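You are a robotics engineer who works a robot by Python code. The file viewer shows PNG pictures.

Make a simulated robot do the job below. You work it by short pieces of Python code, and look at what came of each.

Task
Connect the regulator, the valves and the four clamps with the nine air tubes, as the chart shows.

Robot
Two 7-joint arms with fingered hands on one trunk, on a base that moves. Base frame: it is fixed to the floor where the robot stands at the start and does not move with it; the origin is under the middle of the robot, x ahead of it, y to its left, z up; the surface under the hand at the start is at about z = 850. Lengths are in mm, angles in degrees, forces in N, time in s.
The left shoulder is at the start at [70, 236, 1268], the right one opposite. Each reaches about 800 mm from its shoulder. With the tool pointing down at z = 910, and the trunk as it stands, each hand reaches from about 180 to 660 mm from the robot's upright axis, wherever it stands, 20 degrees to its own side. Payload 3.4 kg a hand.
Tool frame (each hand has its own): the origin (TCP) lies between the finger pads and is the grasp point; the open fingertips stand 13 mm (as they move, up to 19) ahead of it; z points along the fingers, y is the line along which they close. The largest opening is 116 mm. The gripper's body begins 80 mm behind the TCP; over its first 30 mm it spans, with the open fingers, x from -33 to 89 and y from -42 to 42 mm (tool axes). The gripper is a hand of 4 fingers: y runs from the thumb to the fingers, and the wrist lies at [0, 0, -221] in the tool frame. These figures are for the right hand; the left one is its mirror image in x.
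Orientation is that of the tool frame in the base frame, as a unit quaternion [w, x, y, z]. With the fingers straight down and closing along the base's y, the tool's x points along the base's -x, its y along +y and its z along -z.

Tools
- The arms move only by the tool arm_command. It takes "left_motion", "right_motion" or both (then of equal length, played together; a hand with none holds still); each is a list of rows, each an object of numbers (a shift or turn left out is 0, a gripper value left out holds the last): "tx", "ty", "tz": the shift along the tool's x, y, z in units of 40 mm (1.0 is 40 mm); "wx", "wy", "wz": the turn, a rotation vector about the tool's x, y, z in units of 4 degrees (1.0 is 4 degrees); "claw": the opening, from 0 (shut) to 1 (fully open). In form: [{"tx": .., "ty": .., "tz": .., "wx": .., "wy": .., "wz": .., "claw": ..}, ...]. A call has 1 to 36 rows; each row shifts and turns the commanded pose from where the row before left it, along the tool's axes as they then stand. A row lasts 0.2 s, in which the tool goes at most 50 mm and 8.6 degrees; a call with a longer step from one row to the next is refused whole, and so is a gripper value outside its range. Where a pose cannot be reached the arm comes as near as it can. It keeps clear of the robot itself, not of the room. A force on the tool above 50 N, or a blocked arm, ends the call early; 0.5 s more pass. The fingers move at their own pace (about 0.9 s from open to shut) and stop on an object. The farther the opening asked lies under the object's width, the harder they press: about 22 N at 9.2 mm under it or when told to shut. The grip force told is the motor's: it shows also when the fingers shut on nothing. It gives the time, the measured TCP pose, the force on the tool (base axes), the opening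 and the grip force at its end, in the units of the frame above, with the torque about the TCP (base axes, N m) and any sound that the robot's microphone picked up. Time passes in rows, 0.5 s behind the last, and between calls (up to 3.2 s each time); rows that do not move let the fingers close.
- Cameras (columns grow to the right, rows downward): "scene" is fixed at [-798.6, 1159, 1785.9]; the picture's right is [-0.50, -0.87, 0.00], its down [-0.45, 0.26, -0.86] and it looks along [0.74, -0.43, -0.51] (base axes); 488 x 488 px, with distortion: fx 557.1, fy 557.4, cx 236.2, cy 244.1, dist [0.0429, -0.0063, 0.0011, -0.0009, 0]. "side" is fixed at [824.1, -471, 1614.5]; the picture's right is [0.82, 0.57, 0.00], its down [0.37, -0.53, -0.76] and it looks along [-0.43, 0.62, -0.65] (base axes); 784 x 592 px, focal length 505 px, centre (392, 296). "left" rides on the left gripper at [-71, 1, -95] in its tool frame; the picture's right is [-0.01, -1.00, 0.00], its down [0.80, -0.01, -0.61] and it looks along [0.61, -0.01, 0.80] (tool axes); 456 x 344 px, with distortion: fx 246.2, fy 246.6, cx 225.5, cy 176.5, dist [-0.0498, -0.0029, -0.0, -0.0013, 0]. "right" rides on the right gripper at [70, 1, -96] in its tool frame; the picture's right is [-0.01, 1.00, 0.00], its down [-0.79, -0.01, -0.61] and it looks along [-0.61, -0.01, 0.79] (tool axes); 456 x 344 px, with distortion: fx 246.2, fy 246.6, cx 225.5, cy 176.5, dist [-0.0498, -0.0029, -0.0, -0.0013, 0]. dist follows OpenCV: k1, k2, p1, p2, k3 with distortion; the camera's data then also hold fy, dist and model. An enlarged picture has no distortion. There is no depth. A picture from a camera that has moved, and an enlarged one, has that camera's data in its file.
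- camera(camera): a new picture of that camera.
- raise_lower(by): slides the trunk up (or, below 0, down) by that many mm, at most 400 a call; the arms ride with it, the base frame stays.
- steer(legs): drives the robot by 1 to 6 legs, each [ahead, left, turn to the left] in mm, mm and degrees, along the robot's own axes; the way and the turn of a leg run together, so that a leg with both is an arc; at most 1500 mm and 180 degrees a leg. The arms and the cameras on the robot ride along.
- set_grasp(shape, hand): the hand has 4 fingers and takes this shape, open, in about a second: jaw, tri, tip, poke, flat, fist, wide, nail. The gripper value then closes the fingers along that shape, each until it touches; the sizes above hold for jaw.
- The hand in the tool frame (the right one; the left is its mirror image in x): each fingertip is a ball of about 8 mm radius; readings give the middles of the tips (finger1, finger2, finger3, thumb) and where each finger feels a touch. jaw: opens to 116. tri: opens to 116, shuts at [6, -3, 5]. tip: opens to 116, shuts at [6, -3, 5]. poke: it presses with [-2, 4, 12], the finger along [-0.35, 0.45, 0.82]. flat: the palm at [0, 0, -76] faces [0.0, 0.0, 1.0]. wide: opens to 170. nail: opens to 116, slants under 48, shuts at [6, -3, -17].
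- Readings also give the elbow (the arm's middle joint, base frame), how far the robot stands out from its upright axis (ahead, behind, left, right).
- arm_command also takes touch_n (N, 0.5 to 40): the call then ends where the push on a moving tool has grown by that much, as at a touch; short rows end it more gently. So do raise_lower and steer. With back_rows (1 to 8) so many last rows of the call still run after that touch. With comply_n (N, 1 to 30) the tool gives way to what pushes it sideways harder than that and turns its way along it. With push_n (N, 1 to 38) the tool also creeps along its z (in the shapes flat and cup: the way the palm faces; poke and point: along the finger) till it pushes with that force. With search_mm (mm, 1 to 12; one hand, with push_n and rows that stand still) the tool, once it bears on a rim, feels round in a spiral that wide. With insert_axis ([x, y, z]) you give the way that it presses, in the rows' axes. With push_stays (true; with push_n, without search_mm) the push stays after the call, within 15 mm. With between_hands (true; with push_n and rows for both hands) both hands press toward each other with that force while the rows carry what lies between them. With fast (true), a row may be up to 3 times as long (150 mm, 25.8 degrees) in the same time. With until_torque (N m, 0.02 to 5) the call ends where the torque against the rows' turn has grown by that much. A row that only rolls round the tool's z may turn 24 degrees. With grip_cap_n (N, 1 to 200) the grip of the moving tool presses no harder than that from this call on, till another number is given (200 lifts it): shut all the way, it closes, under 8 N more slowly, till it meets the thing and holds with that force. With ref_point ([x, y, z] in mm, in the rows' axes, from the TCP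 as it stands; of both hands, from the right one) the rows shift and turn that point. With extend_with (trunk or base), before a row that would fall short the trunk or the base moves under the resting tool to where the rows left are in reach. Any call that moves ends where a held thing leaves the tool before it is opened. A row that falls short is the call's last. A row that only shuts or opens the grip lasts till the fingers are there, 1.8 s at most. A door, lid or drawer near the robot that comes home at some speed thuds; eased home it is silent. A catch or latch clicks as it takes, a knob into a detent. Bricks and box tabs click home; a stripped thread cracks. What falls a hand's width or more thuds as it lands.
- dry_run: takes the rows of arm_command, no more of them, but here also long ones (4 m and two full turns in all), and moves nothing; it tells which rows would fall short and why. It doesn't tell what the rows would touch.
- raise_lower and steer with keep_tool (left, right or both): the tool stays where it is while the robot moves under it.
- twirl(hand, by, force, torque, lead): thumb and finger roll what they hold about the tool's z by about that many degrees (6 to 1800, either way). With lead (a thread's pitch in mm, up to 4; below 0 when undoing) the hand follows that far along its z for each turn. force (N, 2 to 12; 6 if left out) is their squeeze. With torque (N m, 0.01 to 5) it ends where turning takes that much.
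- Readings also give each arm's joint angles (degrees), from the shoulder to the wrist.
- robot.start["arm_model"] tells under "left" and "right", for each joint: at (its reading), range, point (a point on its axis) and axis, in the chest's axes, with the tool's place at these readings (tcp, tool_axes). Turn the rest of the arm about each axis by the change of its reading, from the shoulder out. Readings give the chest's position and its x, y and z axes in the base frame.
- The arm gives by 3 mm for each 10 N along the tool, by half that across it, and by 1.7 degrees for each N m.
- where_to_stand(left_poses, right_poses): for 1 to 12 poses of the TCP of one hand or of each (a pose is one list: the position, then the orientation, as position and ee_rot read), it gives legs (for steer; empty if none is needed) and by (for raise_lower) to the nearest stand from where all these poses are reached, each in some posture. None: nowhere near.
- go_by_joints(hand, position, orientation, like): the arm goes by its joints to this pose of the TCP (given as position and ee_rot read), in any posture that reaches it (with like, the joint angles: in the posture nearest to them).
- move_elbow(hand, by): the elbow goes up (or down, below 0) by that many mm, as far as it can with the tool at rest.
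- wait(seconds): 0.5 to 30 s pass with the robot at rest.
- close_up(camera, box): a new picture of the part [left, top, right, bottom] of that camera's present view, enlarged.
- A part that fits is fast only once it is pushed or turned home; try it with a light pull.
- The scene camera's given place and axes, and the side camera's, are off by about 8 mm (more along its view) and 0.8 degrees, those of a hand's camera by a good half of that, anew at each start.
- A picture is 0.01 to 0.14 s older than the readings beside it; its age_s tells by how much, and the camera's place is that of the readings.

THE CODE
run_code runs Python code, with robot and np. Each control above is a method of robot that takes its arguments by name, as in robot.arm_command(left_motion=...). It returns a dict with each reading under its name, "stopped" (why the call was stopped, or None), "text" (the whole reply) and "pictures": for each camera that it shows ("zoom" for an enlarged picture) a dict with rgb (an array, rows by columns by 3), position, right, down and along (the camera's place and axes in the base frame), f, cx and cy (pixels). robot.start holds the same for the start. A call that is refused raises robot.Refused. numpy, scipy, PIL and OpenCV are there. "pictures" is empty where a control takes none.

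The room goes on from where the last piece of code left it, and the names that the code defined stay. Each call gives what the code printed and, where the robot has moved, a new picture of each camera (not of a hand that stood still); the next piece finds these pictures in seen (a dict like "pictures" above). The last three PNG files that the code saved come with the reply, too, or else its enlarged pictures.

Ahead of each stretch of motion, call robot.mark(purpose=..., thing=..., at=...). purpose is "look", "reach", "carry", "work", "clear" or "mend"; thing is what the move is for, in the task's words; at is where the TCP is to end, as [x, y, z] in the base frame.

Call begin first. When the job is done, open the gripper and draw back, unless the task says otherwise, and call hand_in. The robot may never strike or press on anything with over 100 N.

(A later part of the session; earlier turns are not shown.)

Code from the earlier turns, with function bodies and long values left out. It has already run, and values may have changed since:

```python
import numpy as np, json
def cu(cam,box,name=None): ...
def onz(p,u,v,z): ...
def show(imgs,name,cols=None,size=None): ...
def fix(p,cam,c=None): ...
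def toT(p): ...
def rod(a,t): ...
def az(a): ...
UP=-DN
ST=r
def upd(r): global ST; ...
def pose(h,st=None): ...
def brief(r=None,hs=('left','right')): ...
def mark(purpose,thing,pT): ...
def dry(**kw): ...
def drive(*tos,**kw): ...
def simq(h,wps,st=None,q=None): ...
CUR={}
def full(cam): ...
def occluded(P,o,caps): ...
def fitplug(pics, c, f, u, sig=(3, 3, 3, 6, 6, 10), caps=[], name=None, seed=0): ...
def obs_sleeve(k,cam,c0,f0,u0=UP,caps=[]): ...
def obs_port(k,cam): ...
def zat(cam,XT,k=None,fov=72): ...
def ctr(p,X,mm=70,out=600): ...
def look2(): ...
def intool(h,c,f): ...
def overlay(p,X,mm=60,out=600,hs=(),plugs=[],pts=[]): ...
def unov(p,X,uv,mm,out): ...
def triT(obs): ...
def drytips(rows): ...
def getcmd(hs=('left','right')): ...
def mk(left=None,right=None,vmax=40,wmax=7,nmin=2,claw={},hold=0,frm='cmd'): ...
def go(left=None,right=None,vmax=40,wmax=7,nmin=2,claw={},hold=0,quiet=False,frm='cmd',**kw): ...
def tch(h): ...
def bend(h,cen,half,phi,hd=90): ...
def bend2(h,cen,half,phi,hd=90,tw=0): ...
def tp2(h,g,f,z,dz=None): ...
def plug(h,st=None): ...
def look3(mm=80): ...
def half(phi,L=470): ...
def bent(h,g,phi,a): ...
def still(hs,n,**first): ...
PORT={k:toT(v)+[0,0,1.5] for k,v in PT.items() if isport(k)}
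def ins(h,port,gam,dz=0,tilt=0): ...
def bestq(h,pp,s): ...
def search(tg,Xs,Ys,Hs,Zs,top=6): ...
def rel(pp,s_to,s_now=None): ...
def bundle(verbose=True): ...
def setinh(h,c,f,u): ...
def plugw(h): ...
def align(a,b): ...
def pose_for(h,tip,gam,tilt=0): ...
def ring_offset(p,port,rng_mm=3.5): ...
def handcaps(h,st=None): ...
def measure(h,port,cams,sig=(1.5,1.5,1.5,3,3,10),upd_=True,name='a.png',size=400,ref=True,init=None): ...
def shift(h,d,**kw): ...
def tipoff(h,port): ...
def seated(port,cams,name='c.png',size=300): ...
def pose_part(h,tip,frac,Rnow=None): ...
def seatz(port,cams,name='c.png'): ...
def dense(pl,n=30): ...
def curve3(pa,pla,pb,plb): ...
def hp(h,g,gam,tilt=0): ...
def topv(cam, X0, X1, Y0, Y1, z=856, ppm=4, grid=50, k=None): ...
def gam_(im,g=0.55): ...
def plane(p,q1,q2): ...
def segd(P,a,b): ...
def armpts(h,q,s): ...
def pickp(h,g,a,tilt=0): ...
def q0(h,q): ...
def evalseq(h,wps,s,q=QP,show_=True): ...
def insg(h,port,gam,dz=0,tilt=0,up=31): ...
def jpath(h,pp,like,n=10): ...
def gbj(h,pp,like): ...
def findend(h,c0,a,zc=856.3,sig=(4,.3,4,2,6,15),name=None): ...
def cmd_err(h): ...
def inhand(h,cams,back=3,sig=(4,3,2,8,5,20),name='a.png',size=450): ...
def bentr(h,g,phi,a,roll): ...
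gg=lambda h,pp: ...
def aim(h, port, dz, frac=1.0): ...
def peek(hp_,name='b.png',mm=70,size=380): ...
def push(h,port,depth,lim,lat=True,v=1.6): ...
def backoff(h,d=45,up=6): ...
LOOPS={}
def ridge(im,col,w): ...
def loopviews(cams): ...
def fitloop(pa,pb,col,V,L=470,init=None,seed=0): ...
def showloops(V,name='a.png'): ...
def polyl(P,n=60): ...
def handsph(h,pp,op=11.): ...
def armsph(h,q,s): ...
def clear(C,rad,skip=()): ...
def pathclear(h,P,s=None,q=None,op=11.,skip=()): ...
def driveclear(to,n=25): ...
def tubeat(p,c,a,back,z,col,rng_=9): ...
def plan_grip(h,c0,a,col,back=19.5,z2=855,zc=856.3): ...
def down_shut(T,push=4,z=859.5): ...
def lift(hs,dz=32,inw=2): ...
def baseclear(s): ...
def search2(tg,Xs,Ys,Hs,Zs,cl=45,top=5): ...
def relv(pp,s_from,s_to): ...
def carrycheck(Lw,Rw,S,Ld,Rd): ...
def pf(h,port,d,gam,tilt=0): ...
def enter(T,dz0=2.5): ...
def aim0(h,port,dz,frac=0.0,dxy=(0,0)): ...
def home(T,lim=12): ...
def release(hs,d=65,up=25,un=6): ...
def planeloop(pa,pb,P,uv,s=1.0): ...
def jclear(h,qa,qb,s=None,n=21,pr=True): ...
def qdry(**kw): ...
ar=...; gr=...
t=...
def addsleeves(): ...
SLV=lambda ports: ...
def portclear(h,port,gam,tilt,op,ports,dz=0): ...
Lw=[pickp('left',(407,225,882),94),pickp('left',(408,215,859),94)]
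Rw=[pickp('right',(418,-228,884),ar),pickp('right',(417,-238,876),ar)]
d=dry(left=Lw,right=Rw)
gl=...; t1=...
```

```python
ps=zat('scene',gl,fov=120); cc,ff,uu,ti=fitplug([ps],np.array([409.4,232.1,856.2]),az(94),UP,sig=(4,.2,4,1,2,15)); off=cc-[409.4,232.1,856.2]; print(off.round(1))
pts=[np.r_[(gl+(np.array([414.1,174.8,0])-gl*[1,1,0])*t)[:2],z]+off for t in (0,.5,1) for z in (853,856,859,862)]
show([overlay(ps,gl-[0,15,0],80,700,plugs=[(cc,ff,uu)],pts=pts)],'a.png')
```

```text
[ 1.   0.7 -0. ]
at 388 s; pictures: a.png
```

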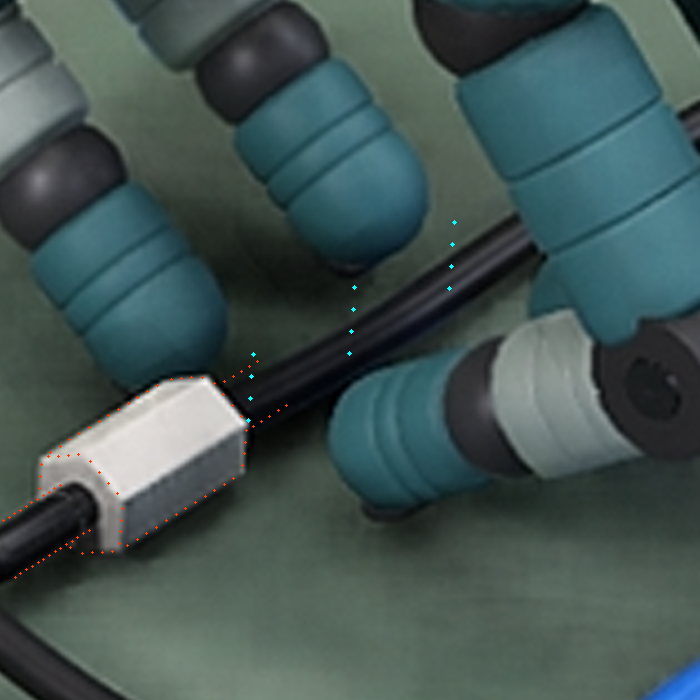

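```python
def shut(hs,push=4):
    rows=[{'tx':0.0}]*2+[{'tx':0.0,'claw':0.0}]+[{'tx':0.0}]*3
    r=upd(robot.arm_command(**{h+'_motion':rows for h in hs},push_n=push)); brief(r,hs); return r
r=go(left=[pickp('left',(411,213,859),95)],vmax=3,quiet=True); r=shut(['left']); r=lift(['left'],28)
full('side');full('scene')
t=inhand('left',('left','side','scene'),back=19,sig=(2,2,1.5,5,5,20),size=400); print(ST['left_fingertips'])
for gl_,gr_ in [(125,140),(135,140),(115,140)]:
    print(gl_,gr_); o=search2([('left',insg('left','KB',gl_,0,6)),('right',insg('right','B3',gr_,0,6))],[-220,-180,-140,-100],[860,920,980,1040,1100],[-30,-40,-50],[1290,1340],top=5)
```

```text
t 395.3 stand [ -91.2   99.3   -0.6 1341.4] stopped: None ['left_touch: [-, -, [19.0, -3.4, -10.4], -]']
  left g [411.8 213.7 857.1] f [-0.09, 0.996, -0.002] u [-0. -0. -1.] F [-0.1  0.   2.6] T [ 0.01  0.01 -0.03] w 0.0 19.9 q [ 48.  16. -72.  61.  52. -74.  49.]
t 397.1 stand [ -91.2   99.3   -0.6 1341.4] stopped: None []
  left g [412.  210.2 883. ] f [-0.09, 0.996, -0.003] u [-0. -0. -1.] F [-0.   0.8 -0.7] T [ 0.01 -0.   -0.01] w 0.0 11.2 q [ 49.  18. -71.  67.  53. -78.  52.]
left in hand [array([ 39.57,  -0.11, -14.85]), array([1.  , 0.01, 0.04])]
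[[-18.8, 7.9, -15.8], [18.6, 7.8, -17.0], [18.7, -7.9, -17.6], [-19.0, -7.3, -15.8]]
125 140
36 (-140, 1040, -30, 1290) base 65 [([19, 20, -26, 74, 111, -7, 5], [173, 1226, 1053]), ([15, 13, -39, 84, 116, 46, -3], [-144, 716, 1034])]
33 (-140, 980, -30, 1290) base 63 [([11, 27, -20, 82, 115, -11, 3], [158, 1210, 1052]), ([15, 10, -47, 85, 114, 54, -2], [-138, 671, 1031])]
33 (-140, 1100, -30, 1290) base 64 [([26, 10, -25, 63, 108, -8, 0], [175, 1227, 1057]), ([18, 17, -35, 80, 118, 39, -1], [-143, 753, 1043])]
32 (-180, 1040, -30, 1290) base 105 [([25, 15, -19, 62, 112, -16, -3], [146, 1193, 1061]), ([23, 9, -43, 73, 116, 46, 1], [-142, 715, 1048])]
32 (-140, 1100, -40, 1290) base 57 [([17, 25, -25, 77, 114, 1, 5], [204, 1253, 1056]), ([29, 9, -47, 67, 117, 37, 4], [-139, 763, 1060])]
135 140
37 (-140, 1100, -30, 1290) base 64 [([29, 14, -41, 66, 112, 14, 9], [191, 1237, 1066]), ([18, 17, -35, 80, 118, 39, -1], [-143, 753, 1043])]
36 (-140, 1040, -30, 1290) base 65 [([22, 24, -38, 78, 118, 12, 6], [184, 1234, 1060]), ([15, 13, -39, 84, 116, 46, -3], [-144, 716, 1034])]
33 (-140, 980, -30, 1290) base 63 [([12, 30, -29, 86, 118, 8, 5], [164, 1219, 1058]), ([15, 10, -47, 85, 114, 54, -2], [-138, 671, 1031])]
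32 (-180, 1040, -30, 1290) base 105 [([24, 16, -25, 67, 108, 1, 5], [140, 1197, 1057]), ([23, 9, -43, 73, 116, 46, 1], [-142, 715, 1048])]
32 (-140, 1100, -40, 1290) base 57 [([18, 25, -31, 79, 120, 17, 2], [206, 1249, 1057]), ([29, 9, -47, 67, 117, 37, 4], [-139, 763, 1060])]
115 140
36 (-140, 1040, -30, 1290) base 65 [([22, 19, -21, 68, 114, -24, -2], [181, 1218, 1058]), ([15, 13, -39, 84, 116, 46, -3], [-144, 716, 1034])]
33 (-140, 980, -30, 1290) base 63 [([14, 26, -16, 75, 117, -28, -1], [168, 1201, 1056]), ([15, 10, -47, 85, 114, 54, -2], [-138, 671, 1031])]
33 (-140, 1100, -30, 1290) base 64 [([29, 10, -22, 57, 112, -23, -6], [189, 1224, 1067]), ([18, 17, -35, 80, 118, 39, -1], [-143, 753, 1043])]
32 (-180, 1040, -30, 1290) base 105 [([30, 15, -16, 54, 115, -31, -8], [163, 1186, 1074]), ([23, 9, -43, 73, 116, 46, 1], [-142, 715, 1048])]
32 (-140, 1100, -40, 1290) base 57 [([18, 23, -17, 72, 115, -17, 0], [204, 1244, 1055]), ([29, 9, -47, 67, 117, 37, 4], [-139, 763, 1060])]
at 397 s; pictures: scene, left, side, a.png
```

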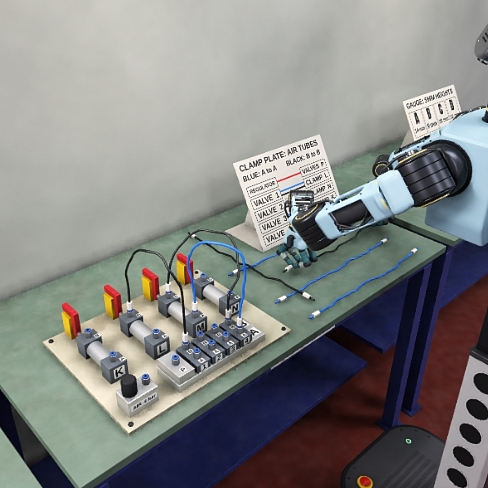

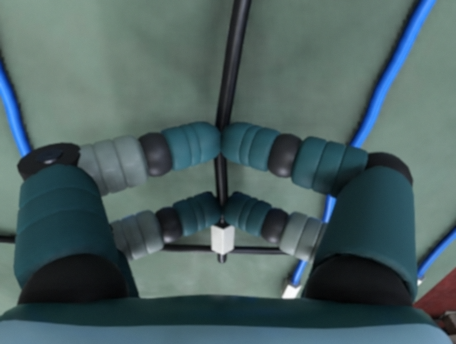

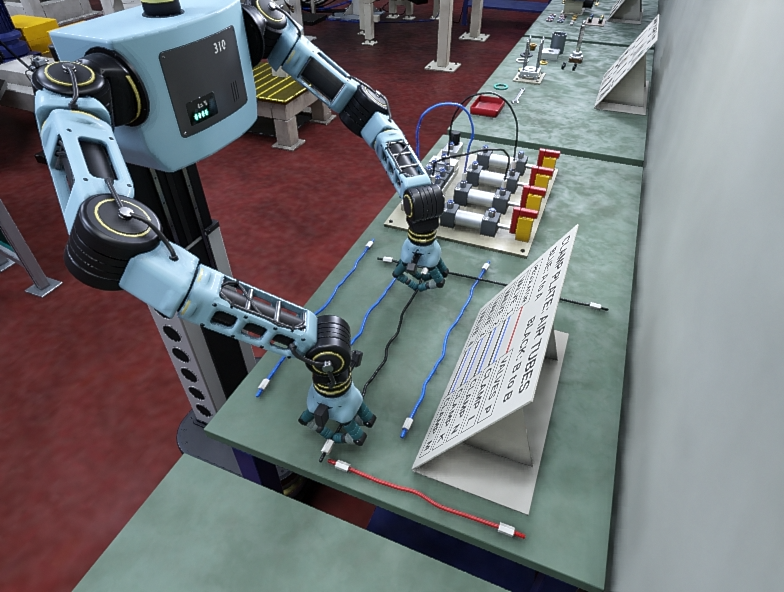

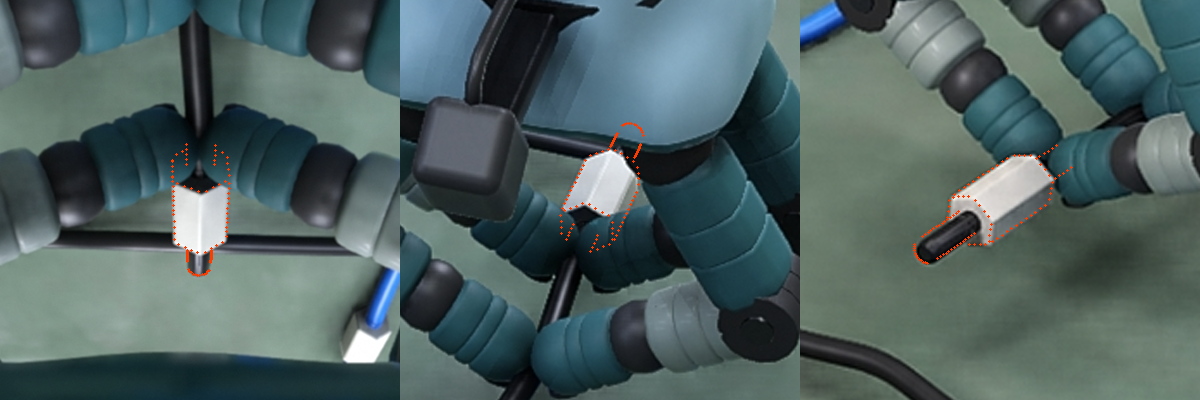

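```python
full('side'); P_=fix(CUR['side'],'side'); print('neighbour things',[toT(onz(P_,u,v,z)).round() for u,v,z in [(487,106,870),(530,76,860),(501,87,855)]])
S6=(-150,1020,-34)
Lh=hp('left',(497,845,1200),120,10); Rh=hp('right',(313,609,1208),140,8)
Ld=[hp('left',(500,847,1085),119,8),hp('left',(500,847,1010),118,6),insg('left','KB',118,10,5),insg('left','KB',118,-3,5)]
Rd=[hp('right',(313,609,1090),140,7),hp('right',(313,608,1010),140,6),insg('right','B3',140,10,5),insg('right','B3',140,-3,5)]
Lw=[bentr('left',(435,225,985),22,92,12),bentr('left',(490,265,1110),56,88,42),rel(Lh,S6)]
for r1,r2 in [(-10,-40),(-25,-60),(0,-25),(-35,-75)]:
    Rw=[bentr('right',(435,-195,985),22,271,r1),bentr('right',(475,-105,1112),56,268,r2),rel(Rh,S6)]
    print(r1,r2,qdry(left=Lw,right=Rw),'|',qdry(left=Lw+[rel(p,S6) for p in Ld],right=Rw+[rel(p,S6) for p in Rd]),simq('right',[pose('right')]+Rw+[rel(p,S6) for p in Rd[::3]]))
```

```text
neighbour things [array([ 275., 1325.,  870.]), array([ 357., 1775.,  860.]), array([ 267., 1601.,  855.])]
-10 -40 ok |  26: joint 7 at its end (1 is at the shoulder); short by 12.0 mm and 0 (-145, [array([ 61.,  57., -79.,  83.,  94., -58.,  19.]), array([ 49.,  66., -64., 106.,  87., -19.,  49.]), array([ 24.,  -2., -31., 105., -39., -59., 130.]), array([ 12.,  -5., -27.,  93., -58., -41., 146.]), array([  -2.,  -20.,   -2.,   69., -106.,  -16.,  172.])])
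-25 -60 ok |  25: joint 7 at its end (1 is at the shoulder); short by 12.0 mm and 0 (-145, [array([ 58.,  65., -82.,  96.,  81., -39.,  32.]), array([ 22.,  57., -40., 115.,  11., -25., 108.]), array([ 22.,  -5., -28., 105., -40., -57., 127.]), array([ 12.,  -5., -27.,  93., -58., -40., 146.]), array([  -2.,  -20.,   -2.,   69., -106.,  -16.,  172.])])
0 -25 ok |  27: joint 7 at its end (1 is at the shoulder); short by 12.0 mm and 0 (-145, [array([ 64.,  50., -78.,  71.,  99., -70.,  13.]), array([ 47.,  59., -53.,  94., 110., -42.,  24.]), array([ 26.,   1., -33., 105., -37., -61., 133.]), array([ 12.,  -5., -28.,  93., -58., -41., 146.]), array([  -2.,  -20.,   -2.,   69., -106.,  -16.,  172.])])
-35 -75 ok |  26: the arm would meet the robot's body; short by 14.0 mm and 0.0 deg (-145, [array([ 55.,  68., -83., 102.,  62., -28.,  49.]), array([  9.,  42., -31., 117., -20., -34., 117.]), array([ 21.,  -6., -28., 105., -41., -57., 126.]), array([ 12.,  -5., -27.,  93., -58., -40., 146.]), array([  -2.,  -20.,   -2.,   69., -106.,  -16.,  172.])])
at 402 s; pictures: scene, side
```

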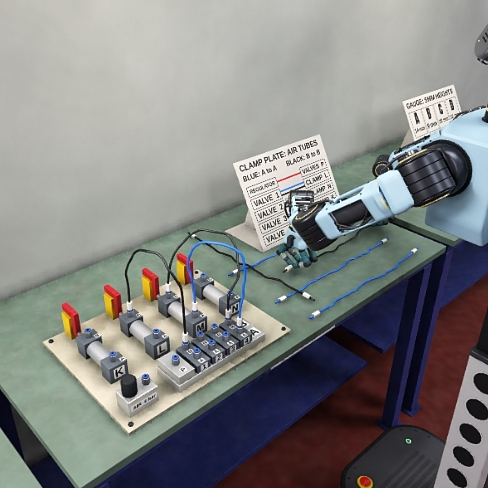

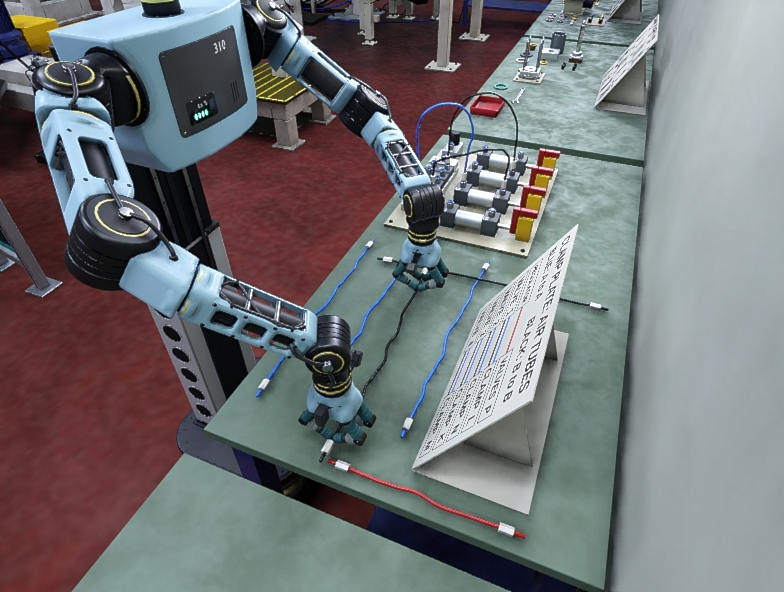

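```python
def lowered(pp,dz,dxy=(0,0)): return pp[0]+[dxy[0],dxy[1],dz],pp[1]
for zb in (-160,-110,-200):
  for r1,r2 in [(-15,-50),(-25,-70),(-5,-35)]:
    z3=1208+zb
    Lw=[bentr('left',(435,222,930),22,92,12),bentr('left',(485,245,(930+z3)/2+5),56,88,42),lowered(rel(Lh,S6),zb,(-25,-20)),rel(Lh,S6)]
    Rw=[bentr('right',(435,-200,930),22,271,r1),bentr('right',(470,-125,(930+z3)/2+5),56,268,r2),lowered(rel(Rh,S6),zb,(-25,-20)),rel(Rh,S6)]
    print(zb,r1,r2,qdry(left=Lw,right=Rw),'|',qdry(left=Lw+[rel(p,S6) for p in Ld],right=Rw+[rel(p,S6) for p in Rd]),[q.tolist() for q in simq('right',[pose('right')]+Rw+[rel(p,S6) for p in Rd[::3]])[1][2:]])
```

```text
-160 -15 -50 ok | ok [[-2.0, -23.0, -9.0, 95.0, -65.0, -19.0, 132.0], [21.0, -6.0, -28.0, 105.0, -40.0, -57.0, 126.0], [12.0, -5.0, -27.0, 93.0, -58.0, -40.0, 146.0], [-2.0, -20.0, -2.0, 69.0, -106.0, -16.0, 172.0]]
-160 -25 -70  18: the arm would meet the robot's body; short by 8.0 mm and 3.0 degr |  19: the arm would meet the robot's body; short by 21.0 mm and 7.0 deg [[-2.0, -23.0, -9.0, 95.0, -65.0, -19.0, 132.0], [21.0, -6.0, -28.0, 105.0, -40.0, -57.0, 126.0], [12.0, -5.0, -27.0, 93.0, -58.0, -40.0, 146.0], [-2.0, -20.0, -2.0, 69.0, -106.0, -16.0, 172.0]]
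-160 -5 -35 ok | ok [[-2.0, -23.0, -9.0, 95.0, -65.0, -19.0, 132.0], [21.0, -6.0, -28.0, 105.0, -40.0, -57.0, 126.0], [12.0, -5.0, -27.0, 93.0, -58.0, -40.0, 146.0], [-2.0, -20.0, -2.0, 69.0, -106.0, -16.0, 172.0]]
-110 -15 -50 ok | ok [[-1.0, -23.0, -12.0, 102.0, -52.0, -26.0, 118.0], [14.0, -23.0, -17.0, 105.0, -45.0, -45.0, 110.0], [11.0, -6.0, -26.0, 93.0, -58.0, -40.0, 145.0], [-2.0, -20.0, -2.0, 69.0, -106.0, -16.0, 172.0]]
-110 -25 -70 ok |  29: the arm would meet the robot's body; short by 15.0 mm and 0.0 deg [[-1.0, -23.0, -12.0, 102.0, -52.0, -26.0, 118.0], [14.0, -23.0, -17.0, 105.0, -45.0, -45.0, 110.0], [11.0, -6.0, -26.0, 93.0, -58.0, -40.0, 145.0], [-2.0, -20.0, -2.0, 69.0, -106.0, -16.0, 172.0]]
-110 -5 -35 ok | ok [[-1.0, -23.0, -12.0, 102.0, -52.0, -26.0, 118.0], [14.0, -23.0, -17.0, 105.0, -45.0, -45.0, 110.0], [11.0, -6.0, -26.0, 93.0, -58.0, -40.0, 145.0], [-2.0, -20.0, -2.0, 69.0, -106.0, -16.0, 172.0]]
-200 -15 -50 ok | ok [[26.0, 21.0, -61.0, 87.0, 129.0, 59.0, 2.0], [28.0, 5.0, -37.0, 105.0, 144.0, 64.0, -43.0], [16.0, 3.0, -35.0, 93.0, 126.0, 47.0, -27.0], [19.0, 2.0, -42.0, 63.0, 97.0, 43.0, 15.0]]
-200 -25 -70  18: the arm would meet the robot's body; short by 17.0 mm and 6.0 deg |  18: the arm would meet the robot's body; short by 9.0 mm and 3.0 degr [[-1.0, -19.0, -10.0, 87.0, -82.0, -18.0, 155.0], [21.0, -6.0, -28.0, 105.0, -41.0, -56.0, 126.0], [12.0, -5.0, -27.0, 93.0, -58.0, -40.0, 146.0], [-2.0, -20.0, -2.0, 69.0, -106.0, -16.0, 172.0]]
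-200 -5 -35 ok | ok [[33.0, 24.0, -70.0, 87.0, 134.0, 64.0, 7.0], [30.0, 7.0, -39.0, 105.0, 146.0, 66.0, -41.0], [17.0, 4.0, -36.0, 93.0, 127.0, 48.0, -27.0], [19.0, 2.0, -42.0, 63.0, 97.0, 43.0, 15.0]]
at 411 s; pictures: scene, side
```

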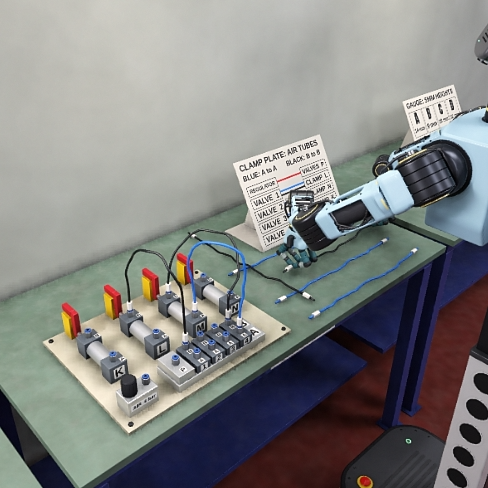

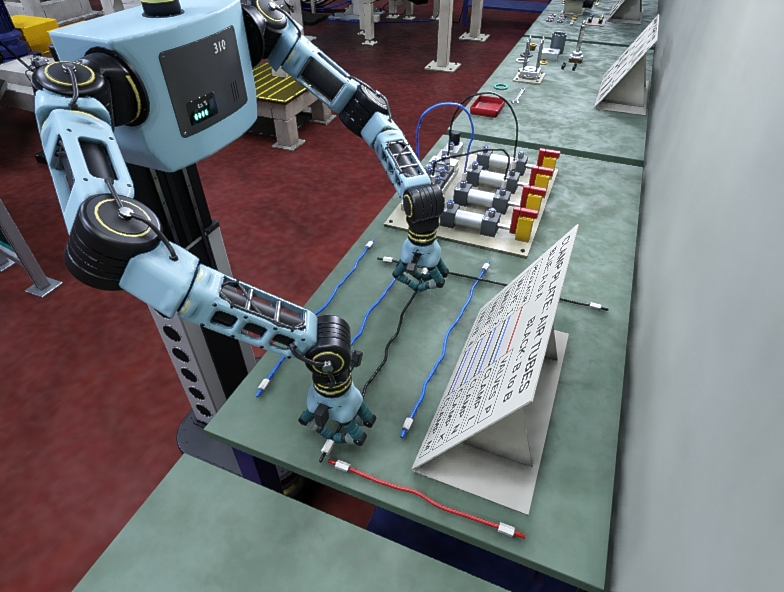

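```python
zb=-190; z3=1208+zb
Lw=[bentr('left',(435,222,930),22,92,10),bentr('left',(485,245,(930+z3)/2+5),56,88,36),lowered(rel(Lh,S6),zb,(-25,-20)),rel(Lh,S6)]
Rw=[bentr('right',(435,-200,930),22,271,-5),bentr('right',(470,-125,(930+z3)/2+5),56,268,-35),lowered(rel(Rh,S6),zb,(-25,-20)),rel(Rh,S6)]
d=carrycheck(Lw,Rw,S6,Ld,Rd)
if 'short' not in d['text']:
    mark('carry','black air tube to valve 3 port B and clamp K port B',Rd[-1][0])
    r=go(left=Lw,right=Rw,vmax=35,wmax=6.5)
    full('side');full('scene')
    t=inhand('left',('left','side','right'),back=19,sig=(2,2,1.5,5,5,20),name=None,size=330)+inhand('right',('right','side','left'),back=19,sig=(2,2,1.5,5,5,20),name=None,size=330); show(t,'a.png'); driveclear(S6)
    print(qdry(left=[rel(p,S6) for p in Ld],right=[rel(p,S6) for p in Rd]),toT(ST['left_elbow']).round(),toT(ST['right_elbow']).round())
```

```text
33 rows; every row is in reach
left fingertips at the last pose, as now bent (base frame): [[468.0, 434.0, 993.0], [464.0, 436.0, 956.0], [460.0, 420.0, 956.0], [464.0, 420.0, 993.0]]
right fingertips at the last pose, as now bent (base frame): [[510.0, 119.0, 991.0], [506.0, 118.0, 953.0], [505.0, 134.0, 953.0], [508.0, 133.0, 991.0]]
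spans [449, 440, 425, 409, 394, 379, 364, 348, 332, 317, 304, 298, 298, 299]
left hand (49, 'B4MB', [394.0, 473.0, 1058.0], 43, 15) arm (52, 'B4MB', [394.0, 473.0, 1058.0], 13, 16) q [ 22.  32. -11. 103.  51. -38.  79.]
  drive (39, 'B1LB', [449.0, 719.0, 1118.0], 50, np.float64(0.76)) base 67
left hand (104, 'B1LB', [490.0, 726.0, 1061.0], 1, 8) arm (263, 'B1LB', [436.0, 717.0, 1126.0], 13, 5) q [ 16.   9.   2.  60. 109. -35. -17.]
right hand (400, 'B4MB', [428.0, 470.0, 1075.0], 5, 23) arm (415, 'B4MB', [407.0, 470.0, 1065.0], 13, 22) q [ 36.  14. -46. 105. 150.  70. -33.]
  drive (19, 'A4MA', [316.0, 575.0, 1140.0], 50, np.float64(0.93)) base 67
right hand (11, 'A4MA', [269.0, 558.0, 991.0], 32, 13) arm (115, 'B1LB', [312.0, 697.0, 1027.0], 13, 10) q [ 20.   3. -45.  63.  99.  44.  15.]
t 421.5 stand [ -91.2   99.3   -0.6 1344.6] stopped: None ['left_touch: [-, -, [23.6, -1.3, -15.3], -]', 'right_touch: [-, -, [-21.7, -2.3, -14.9], -]']
  left g [ 545.1  308.6 1199.1] f [-0.154, 0.076, -0.985] u [ 0.88 -0.44 -0.17] F [-0.3  0.7 -0.1] T [ 0.01 -0.    0.01] w 0.0 10.0 q [ 84.  66. -99. 106. 162.  14.  14.]
  right g [ 521.    10.5 1207.3] f [-0.142, 0.017, -0.99] u [ 0.98 -0.12 -0.14] F [-0.1  0.8 -1.2] T [-0.04  0.02 -0.01] w 0.0 9.6 q [ 41.  19. -52. 107. 153.  74. -27.]
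left in hand [array([ 39.18,   1.84, -14.35]), array([1.  , 0.02, 0.  ])]
right in hand [array([-37.24,   0.23, -12.37]), array([-1.  ,  0.  ,  0.06])]
drive left (42, 'B1LB', [405.0, 712.0, 1136.0], 48, np.float64(0.62))
drive right (56, 'A4MA', [326.0, 581.0, 1141.0], 1, np.float64(0.92))
ok [ 121.  568. 1327.] [ 164. -211. 1154.]
at 428 s; pictures: scene, right, left, side, a.png
```

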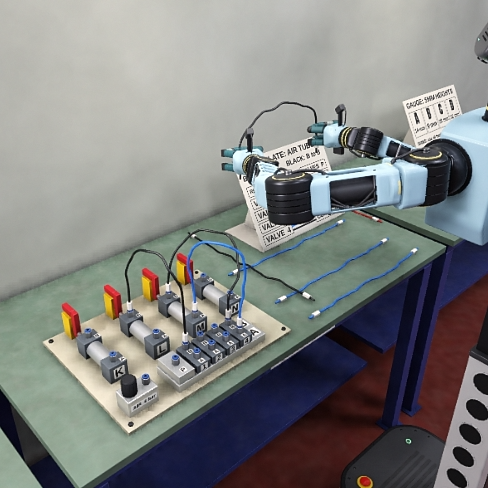

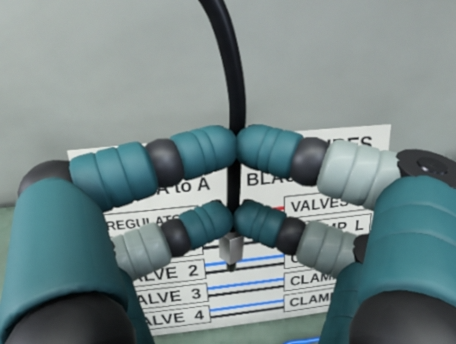

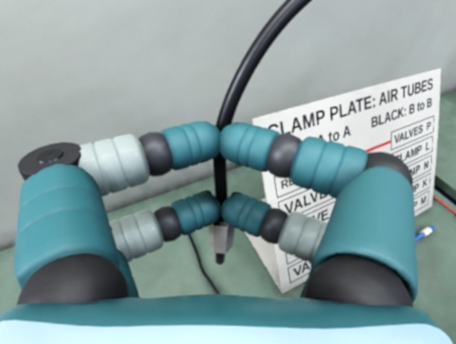

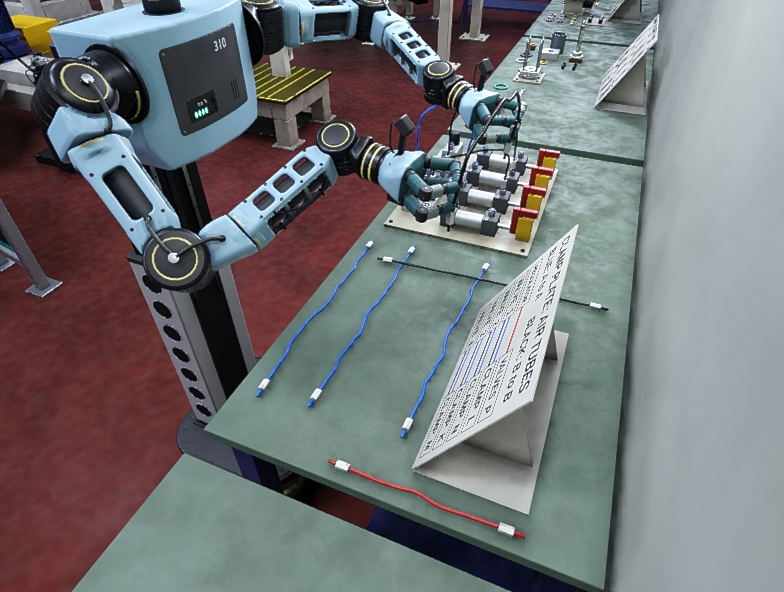

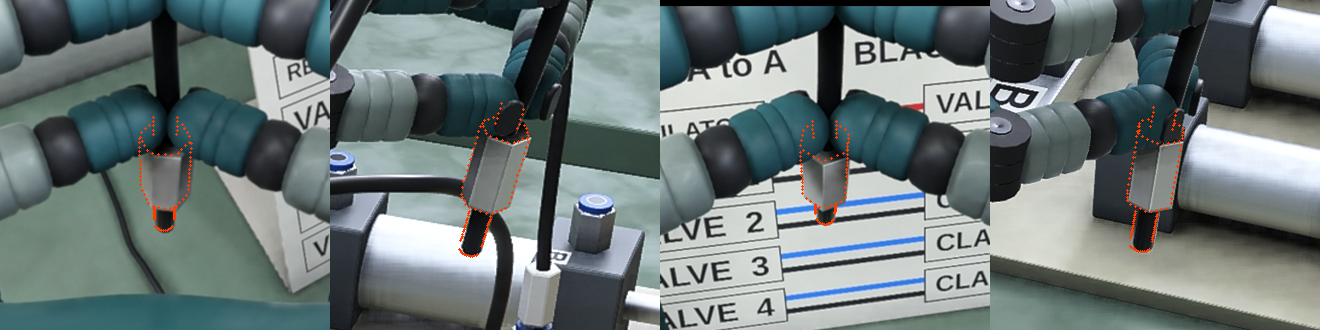

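```python
r=drive(S6)
Ld=[hp('left',(500,847,1085),119,7),pf('left','KB',(0,0,45),118,3),pf('left','KB',(0,0,9),118,2)]
Rd=[hp('right',(313,609,1090),139,6),pf('right','B3',(0,1,45),139,2),pf('right','B3',(0,0,9),139,1)]
d=dry(left=Ld,right=Rd); rows,P=mk(left=Ld,right=Rd); pathclear('left',P['left'],op=0); pathclear('right',P['right'],op=0)
V=loopviews(('side','right')); showloops(V)
```

```text
t 436.4 stand [-144.8 1009.2  -34.  1343.7] stopped: None ['right_touch: [-, -, [-22.9, -2.5, -15.2], -]']
  left g [ 499.8  836.2 1198.2] f [-0.086, 0.148, -0.985] u [ 0.49 -0.86 -0.17] F [ 0.2  0.6 -0.3] T [ 0.    0.   -0.03] w 0.0 10.2 q [ 84.  66. -99. 106. 162.  14.  14.]
  right g [ 313.8  601.4 1208.8] f [-0.109, 0.091, -0.99] u [ 0.75 -0.64 -0.14] F [-0.1  1.4  0. ] T [-0.01  0.05  0.01] w 0.0 9.5 q [ 41.  19. -52. 107. 153.  74. -27.]
8 rows; every row is in reach
left fingertips at the last pose, as now bent (base frame): [[304.0, 941.0, 1022.0], [303.0, 942.0, 984.0], [291.0, 933.0, 984.0], [293.0, 933.0, 1022.0]]
right fingertips at the last pose, as now bent (base frame): [[166.0, 654.0, 1018.0], [164.0, 656.0, 980.0], [171.0, 671.0, 980.0], [172.0, 667.0, 1018.0]]
left hand (104, 'B1LB', [492.0, 726.0, 1054.0], 0, 6) arm (263, 'B1LB', [449.0, 719.0, 1118.0], 13, 4) q [ 44.  45. -83.  68.  67.  33.  92.]
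right hand (15, 'B1LB', [315.0, 698.0, 1051.0], 6, 5) arm (115, 'B1LB', [312.0, 697.0, 1019.0], 13, 7) q [ 21.   7. -50.  71. 107.  51.  10.]
at 437 s; pictures: scene, right, left, side, a.png
```

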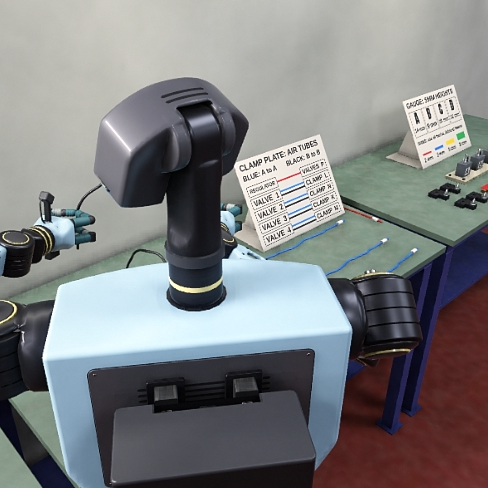

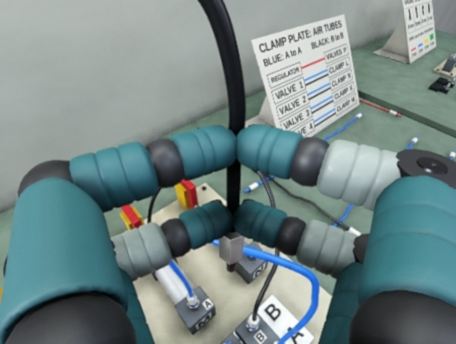

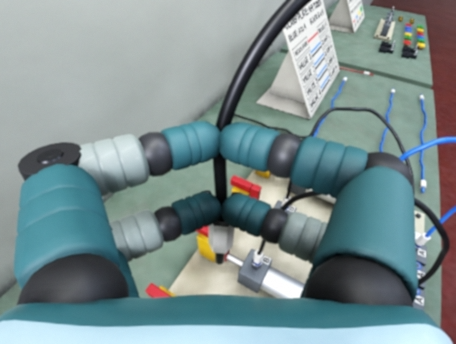

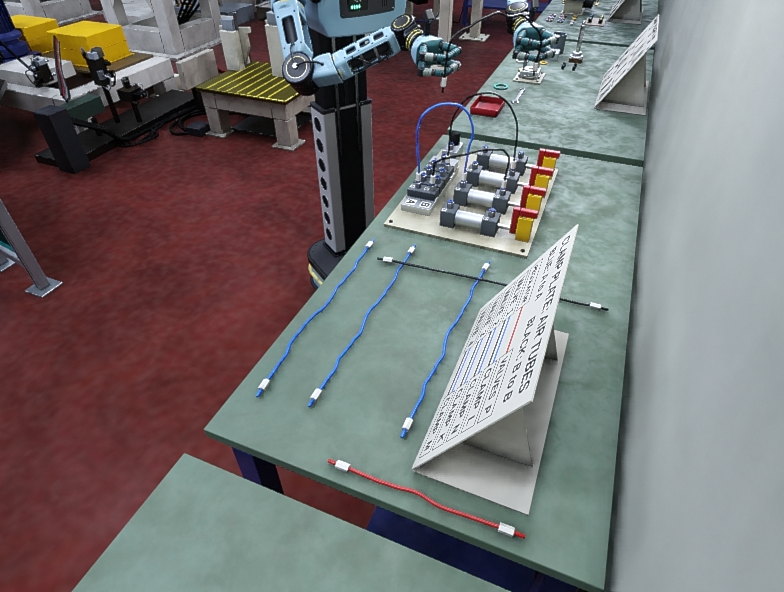

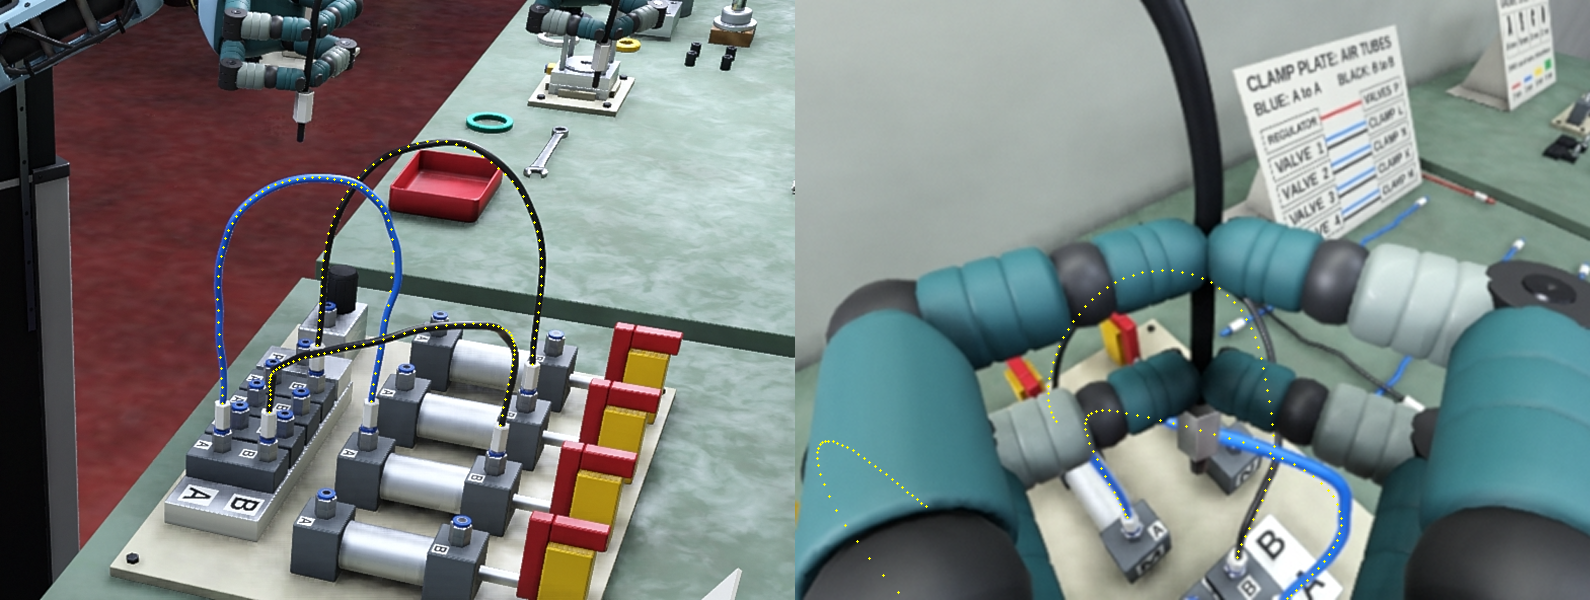

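```python
Ld=[hp('left',(500,844,1180),120,9),hp('left',(500,847,1090),119,7),pf('left','KB',(0,0,55),118,3)]
Rd=[hp('right',(311,612,1185),140,8),hp('right',(312,610,1090),139,6),pf('right','B3',(0,1,55),139,2)]
d=dry(left=Ld,right=Rd); rows,P=mk(left=Ld,right=Rd); pathclear('right',P['right'],op=0)
if 'short' not in d['text']:
    r=go(left=Ld,right=Rd,vmax=22,wmax=5)
    a=cu('side',[380,60,580,211],'a.png')
```

```text
7 rows; every row is in reach
left fingertips at the last pose, as now bent (base frame): [[305.0, 940.0, 1068.0], [304.0, 941.0, 1030.0], [292.0, 932.0, 1030.0], [294.0, 932.0, 1068.0]]
right fingertips at the last pose, as now bent (base frame): [[168.0, 655.0, 1064.0], [165.0, 656.0, 1026.0], [171.0, 671.0, 1026.0], [173.0, 667.0, 1064.0]]
right hand (15, 'B1LB', [314.0, 698.0, 1043.0], 6, 6) arm (117, 'B1LB', [314.0, 698.0, 1043.0], 13, 7) q [ 20.   9. -48.  82. 117.  52.  -3.]
t 443.1 stand [-144.8 1009.2  -34.  1343.8] stopped: None ['right_touch: [-, -, [-23.4, -2.0, -14.9], -]']
  left g [ 497.6  844.4 1031. ] f [-0.04, 0.038, -0.998] u [ 0.47 -0.88 -0.05] F [ 0.   0.  -0.1] T [ 0.01 -0.03 -0.01] w 0.0 10.2 q [ 43.  53. -76.  82.  75.  25.  82.]
  right g [ 311.1  609.4 1025.1] f [-0.072, 0.067, -0.995] u [ 0.75 -0.65 -0.1 ] F [-0.3 -0.2  0.4] T [-0.02  0.03  0.01] w 0.0 9.2 q [ 30.  16. -63.  84. 127.  62.   3.]
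at 443 s; pictures: scene, right, left, side, a.png
```

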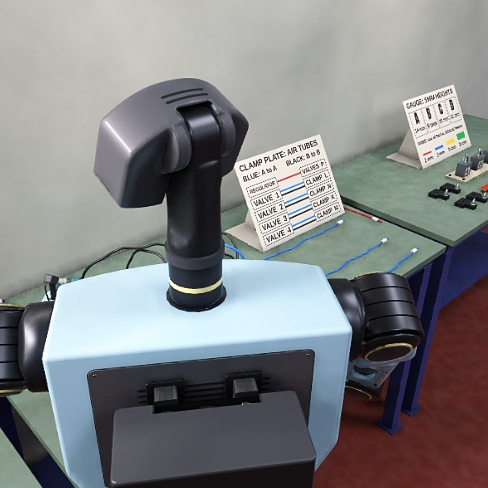

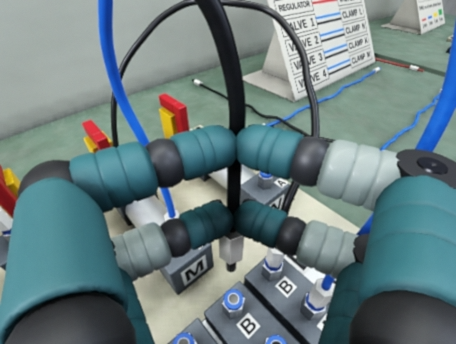

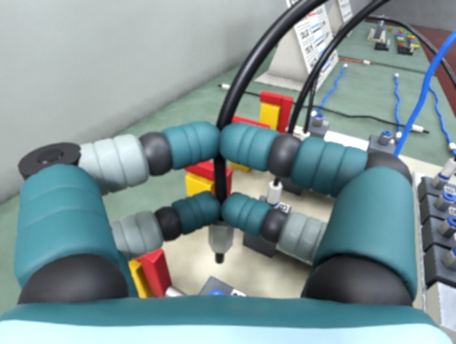

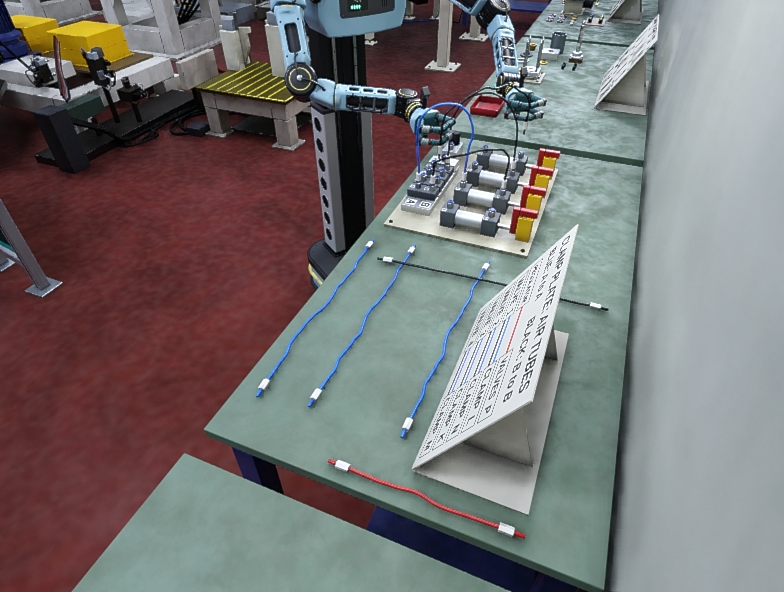

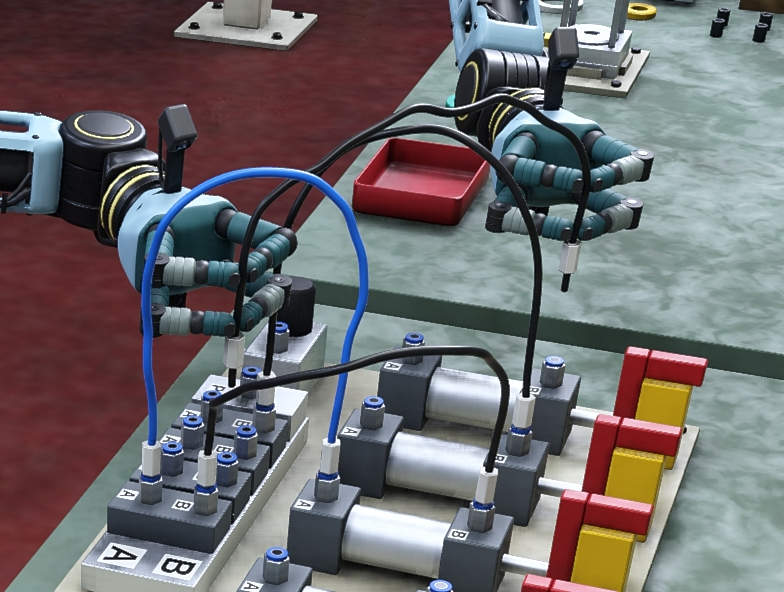

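```python
r=go(left=[pf('left','KB',(0,0,8),118,2)],right=[pf('right','B3',(0,0,8),139,1)],vmax=5,touch_n=5,hold=2)
full('side')
measure('left','KB',('left','side'),sig=(2,2,2,4,4,15),name='a.png',size=450)
measure('right','B3',('right','side'),sig=(2,2,2,4,4,15),name='b.png',size=450)
a=cu('side',[380,60,580,211],'c.png'); print(cmd_err('left').round(1),cmd_err('right').round(1))
```

```text
t 446.1 stand [-144.8 1009.2  -34.  1343.8] stopped: None ['right_touch: [-, -, [-22.9, -1.9, -15.1], -]']
  left g [499.2 846.7 983.5] f [-0.031, 0.027, -0.999] u [ 0.47 -0.88 -0.04] F [-0.4 -0.1  0.1] T [ 0.03 -0.03 -0.01] w 0.0 9.7 q [ 43.  47. -81.  70.  68.  32.  89.]
  right g [312.6 608.5 978.6] f [-0.051, 0.05, -0.997] u [ 0.75 -0.65 -0.07] F [0.4 0.6 0.3] T [-0.05  0.03  0.01] w 0.0 10.2 q [ 29.  13. -65.  72. 118.  59.  14.]
  left port offset [-0.61  0.91] 0.96
  side port offset [0.25 0.1 ] 1.07
 tip-port [-0.7 -1.4  9.1] f [-0.003, 0.014, -1.0] in hand [array([ 38.27,   0.21, -13.46]), array([1.  , 0.02, 0.02])]
  right port offset [ 0.13 -1.33] 0.9
  side port offset [0.09 0.05] 1.1
 tip-port [-0.7  2.3  4.9] f [0.002, -0.007, -1.0] in hand [array([-40.42,  -0.55, -15.33]), array([-1.  ,  0.01,  0.08])]
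[ 0.1 -0.6  0.4] [-0.7 -0.3 -0.7]
at 446 s; pictures: scene, right, left, side, a.png, b.png, c.png
```

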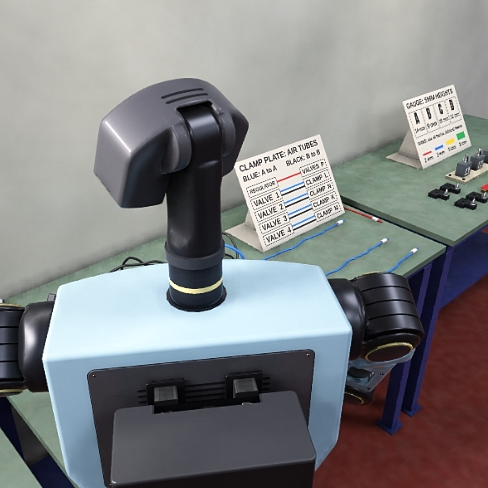

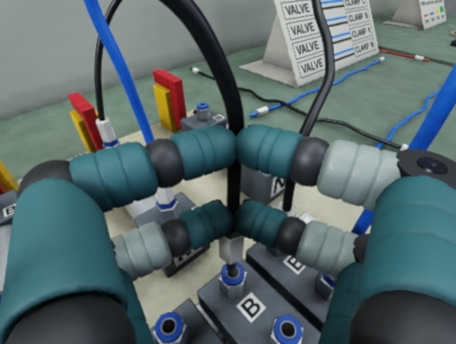

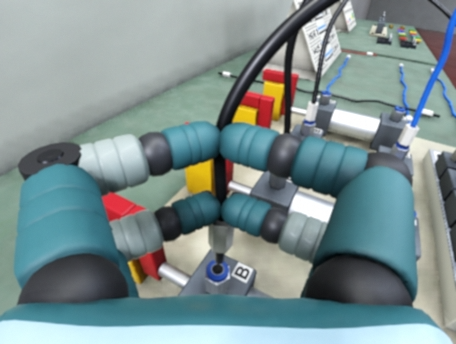

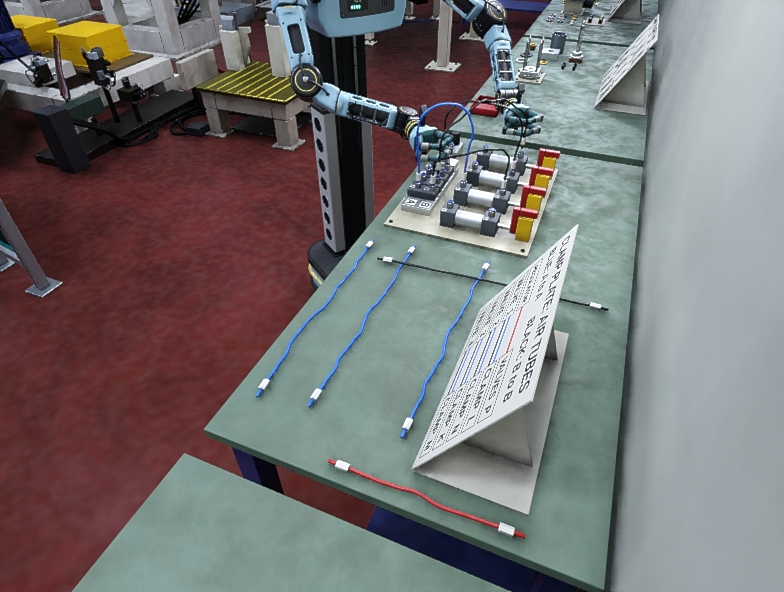

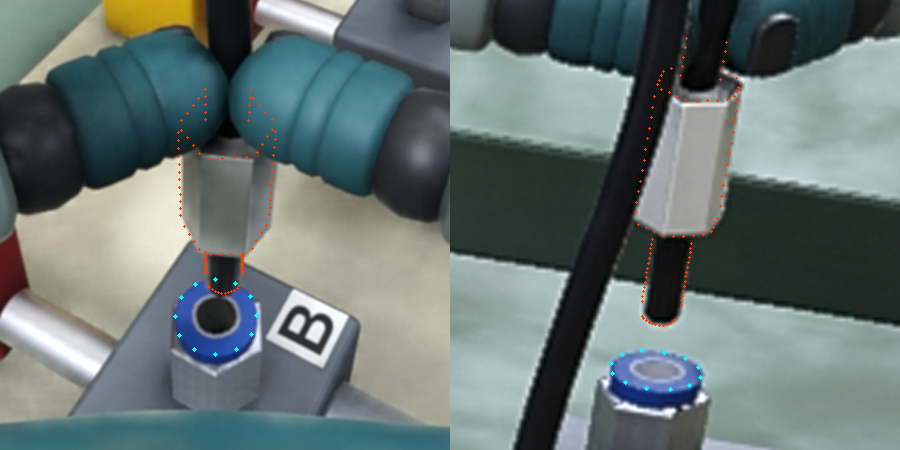

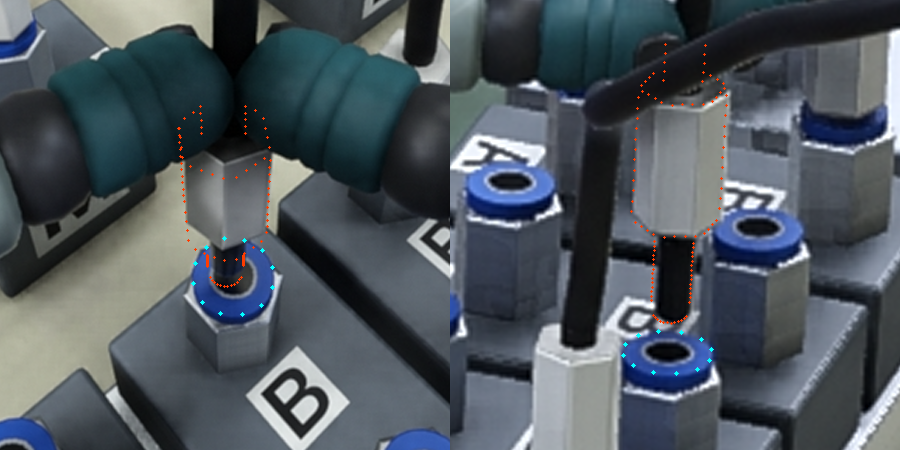

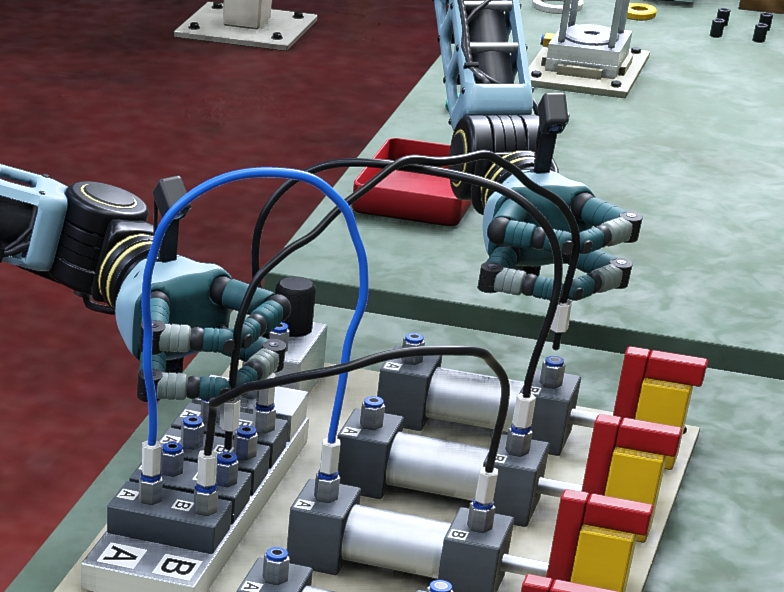

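```python
g,f,u=plug('right'); c_,f_,u_=plugw('right')
for roll in (0,30):
    measure('right','B3',('right','side'),sig=(1,1,1,2,2,8),name='b.png' if roll==0 else 'a.png',size=500,init=(g+f*19.5+u*1.5,f_,rod(f_,np.radians(roll))@u_))
```

```text
right port offset [ 0.1  -1.32] 0.9
  side port offset [0.1  0.06] 1.1
 tip-port [-0.9  2.4  5. ] f [-0.008, 0.003, -1.0] in hand [array([-40.29,  -0.42, -15.18]), array([-1.  ,  0.01,  0.06])]
  right port offset [ 0.11 -1.28] 0.91
  side port offset [0.09 0.05] 1.1
 tip-port [-0.7  2.3  5.1] f [-0.004, 0.0, -1.0] in hand [array([-40.22,  -0.48, -15.06]), array([-1.  ,  0.01,  0.07])]
at 446 s; pictures: b.png, a.png
```

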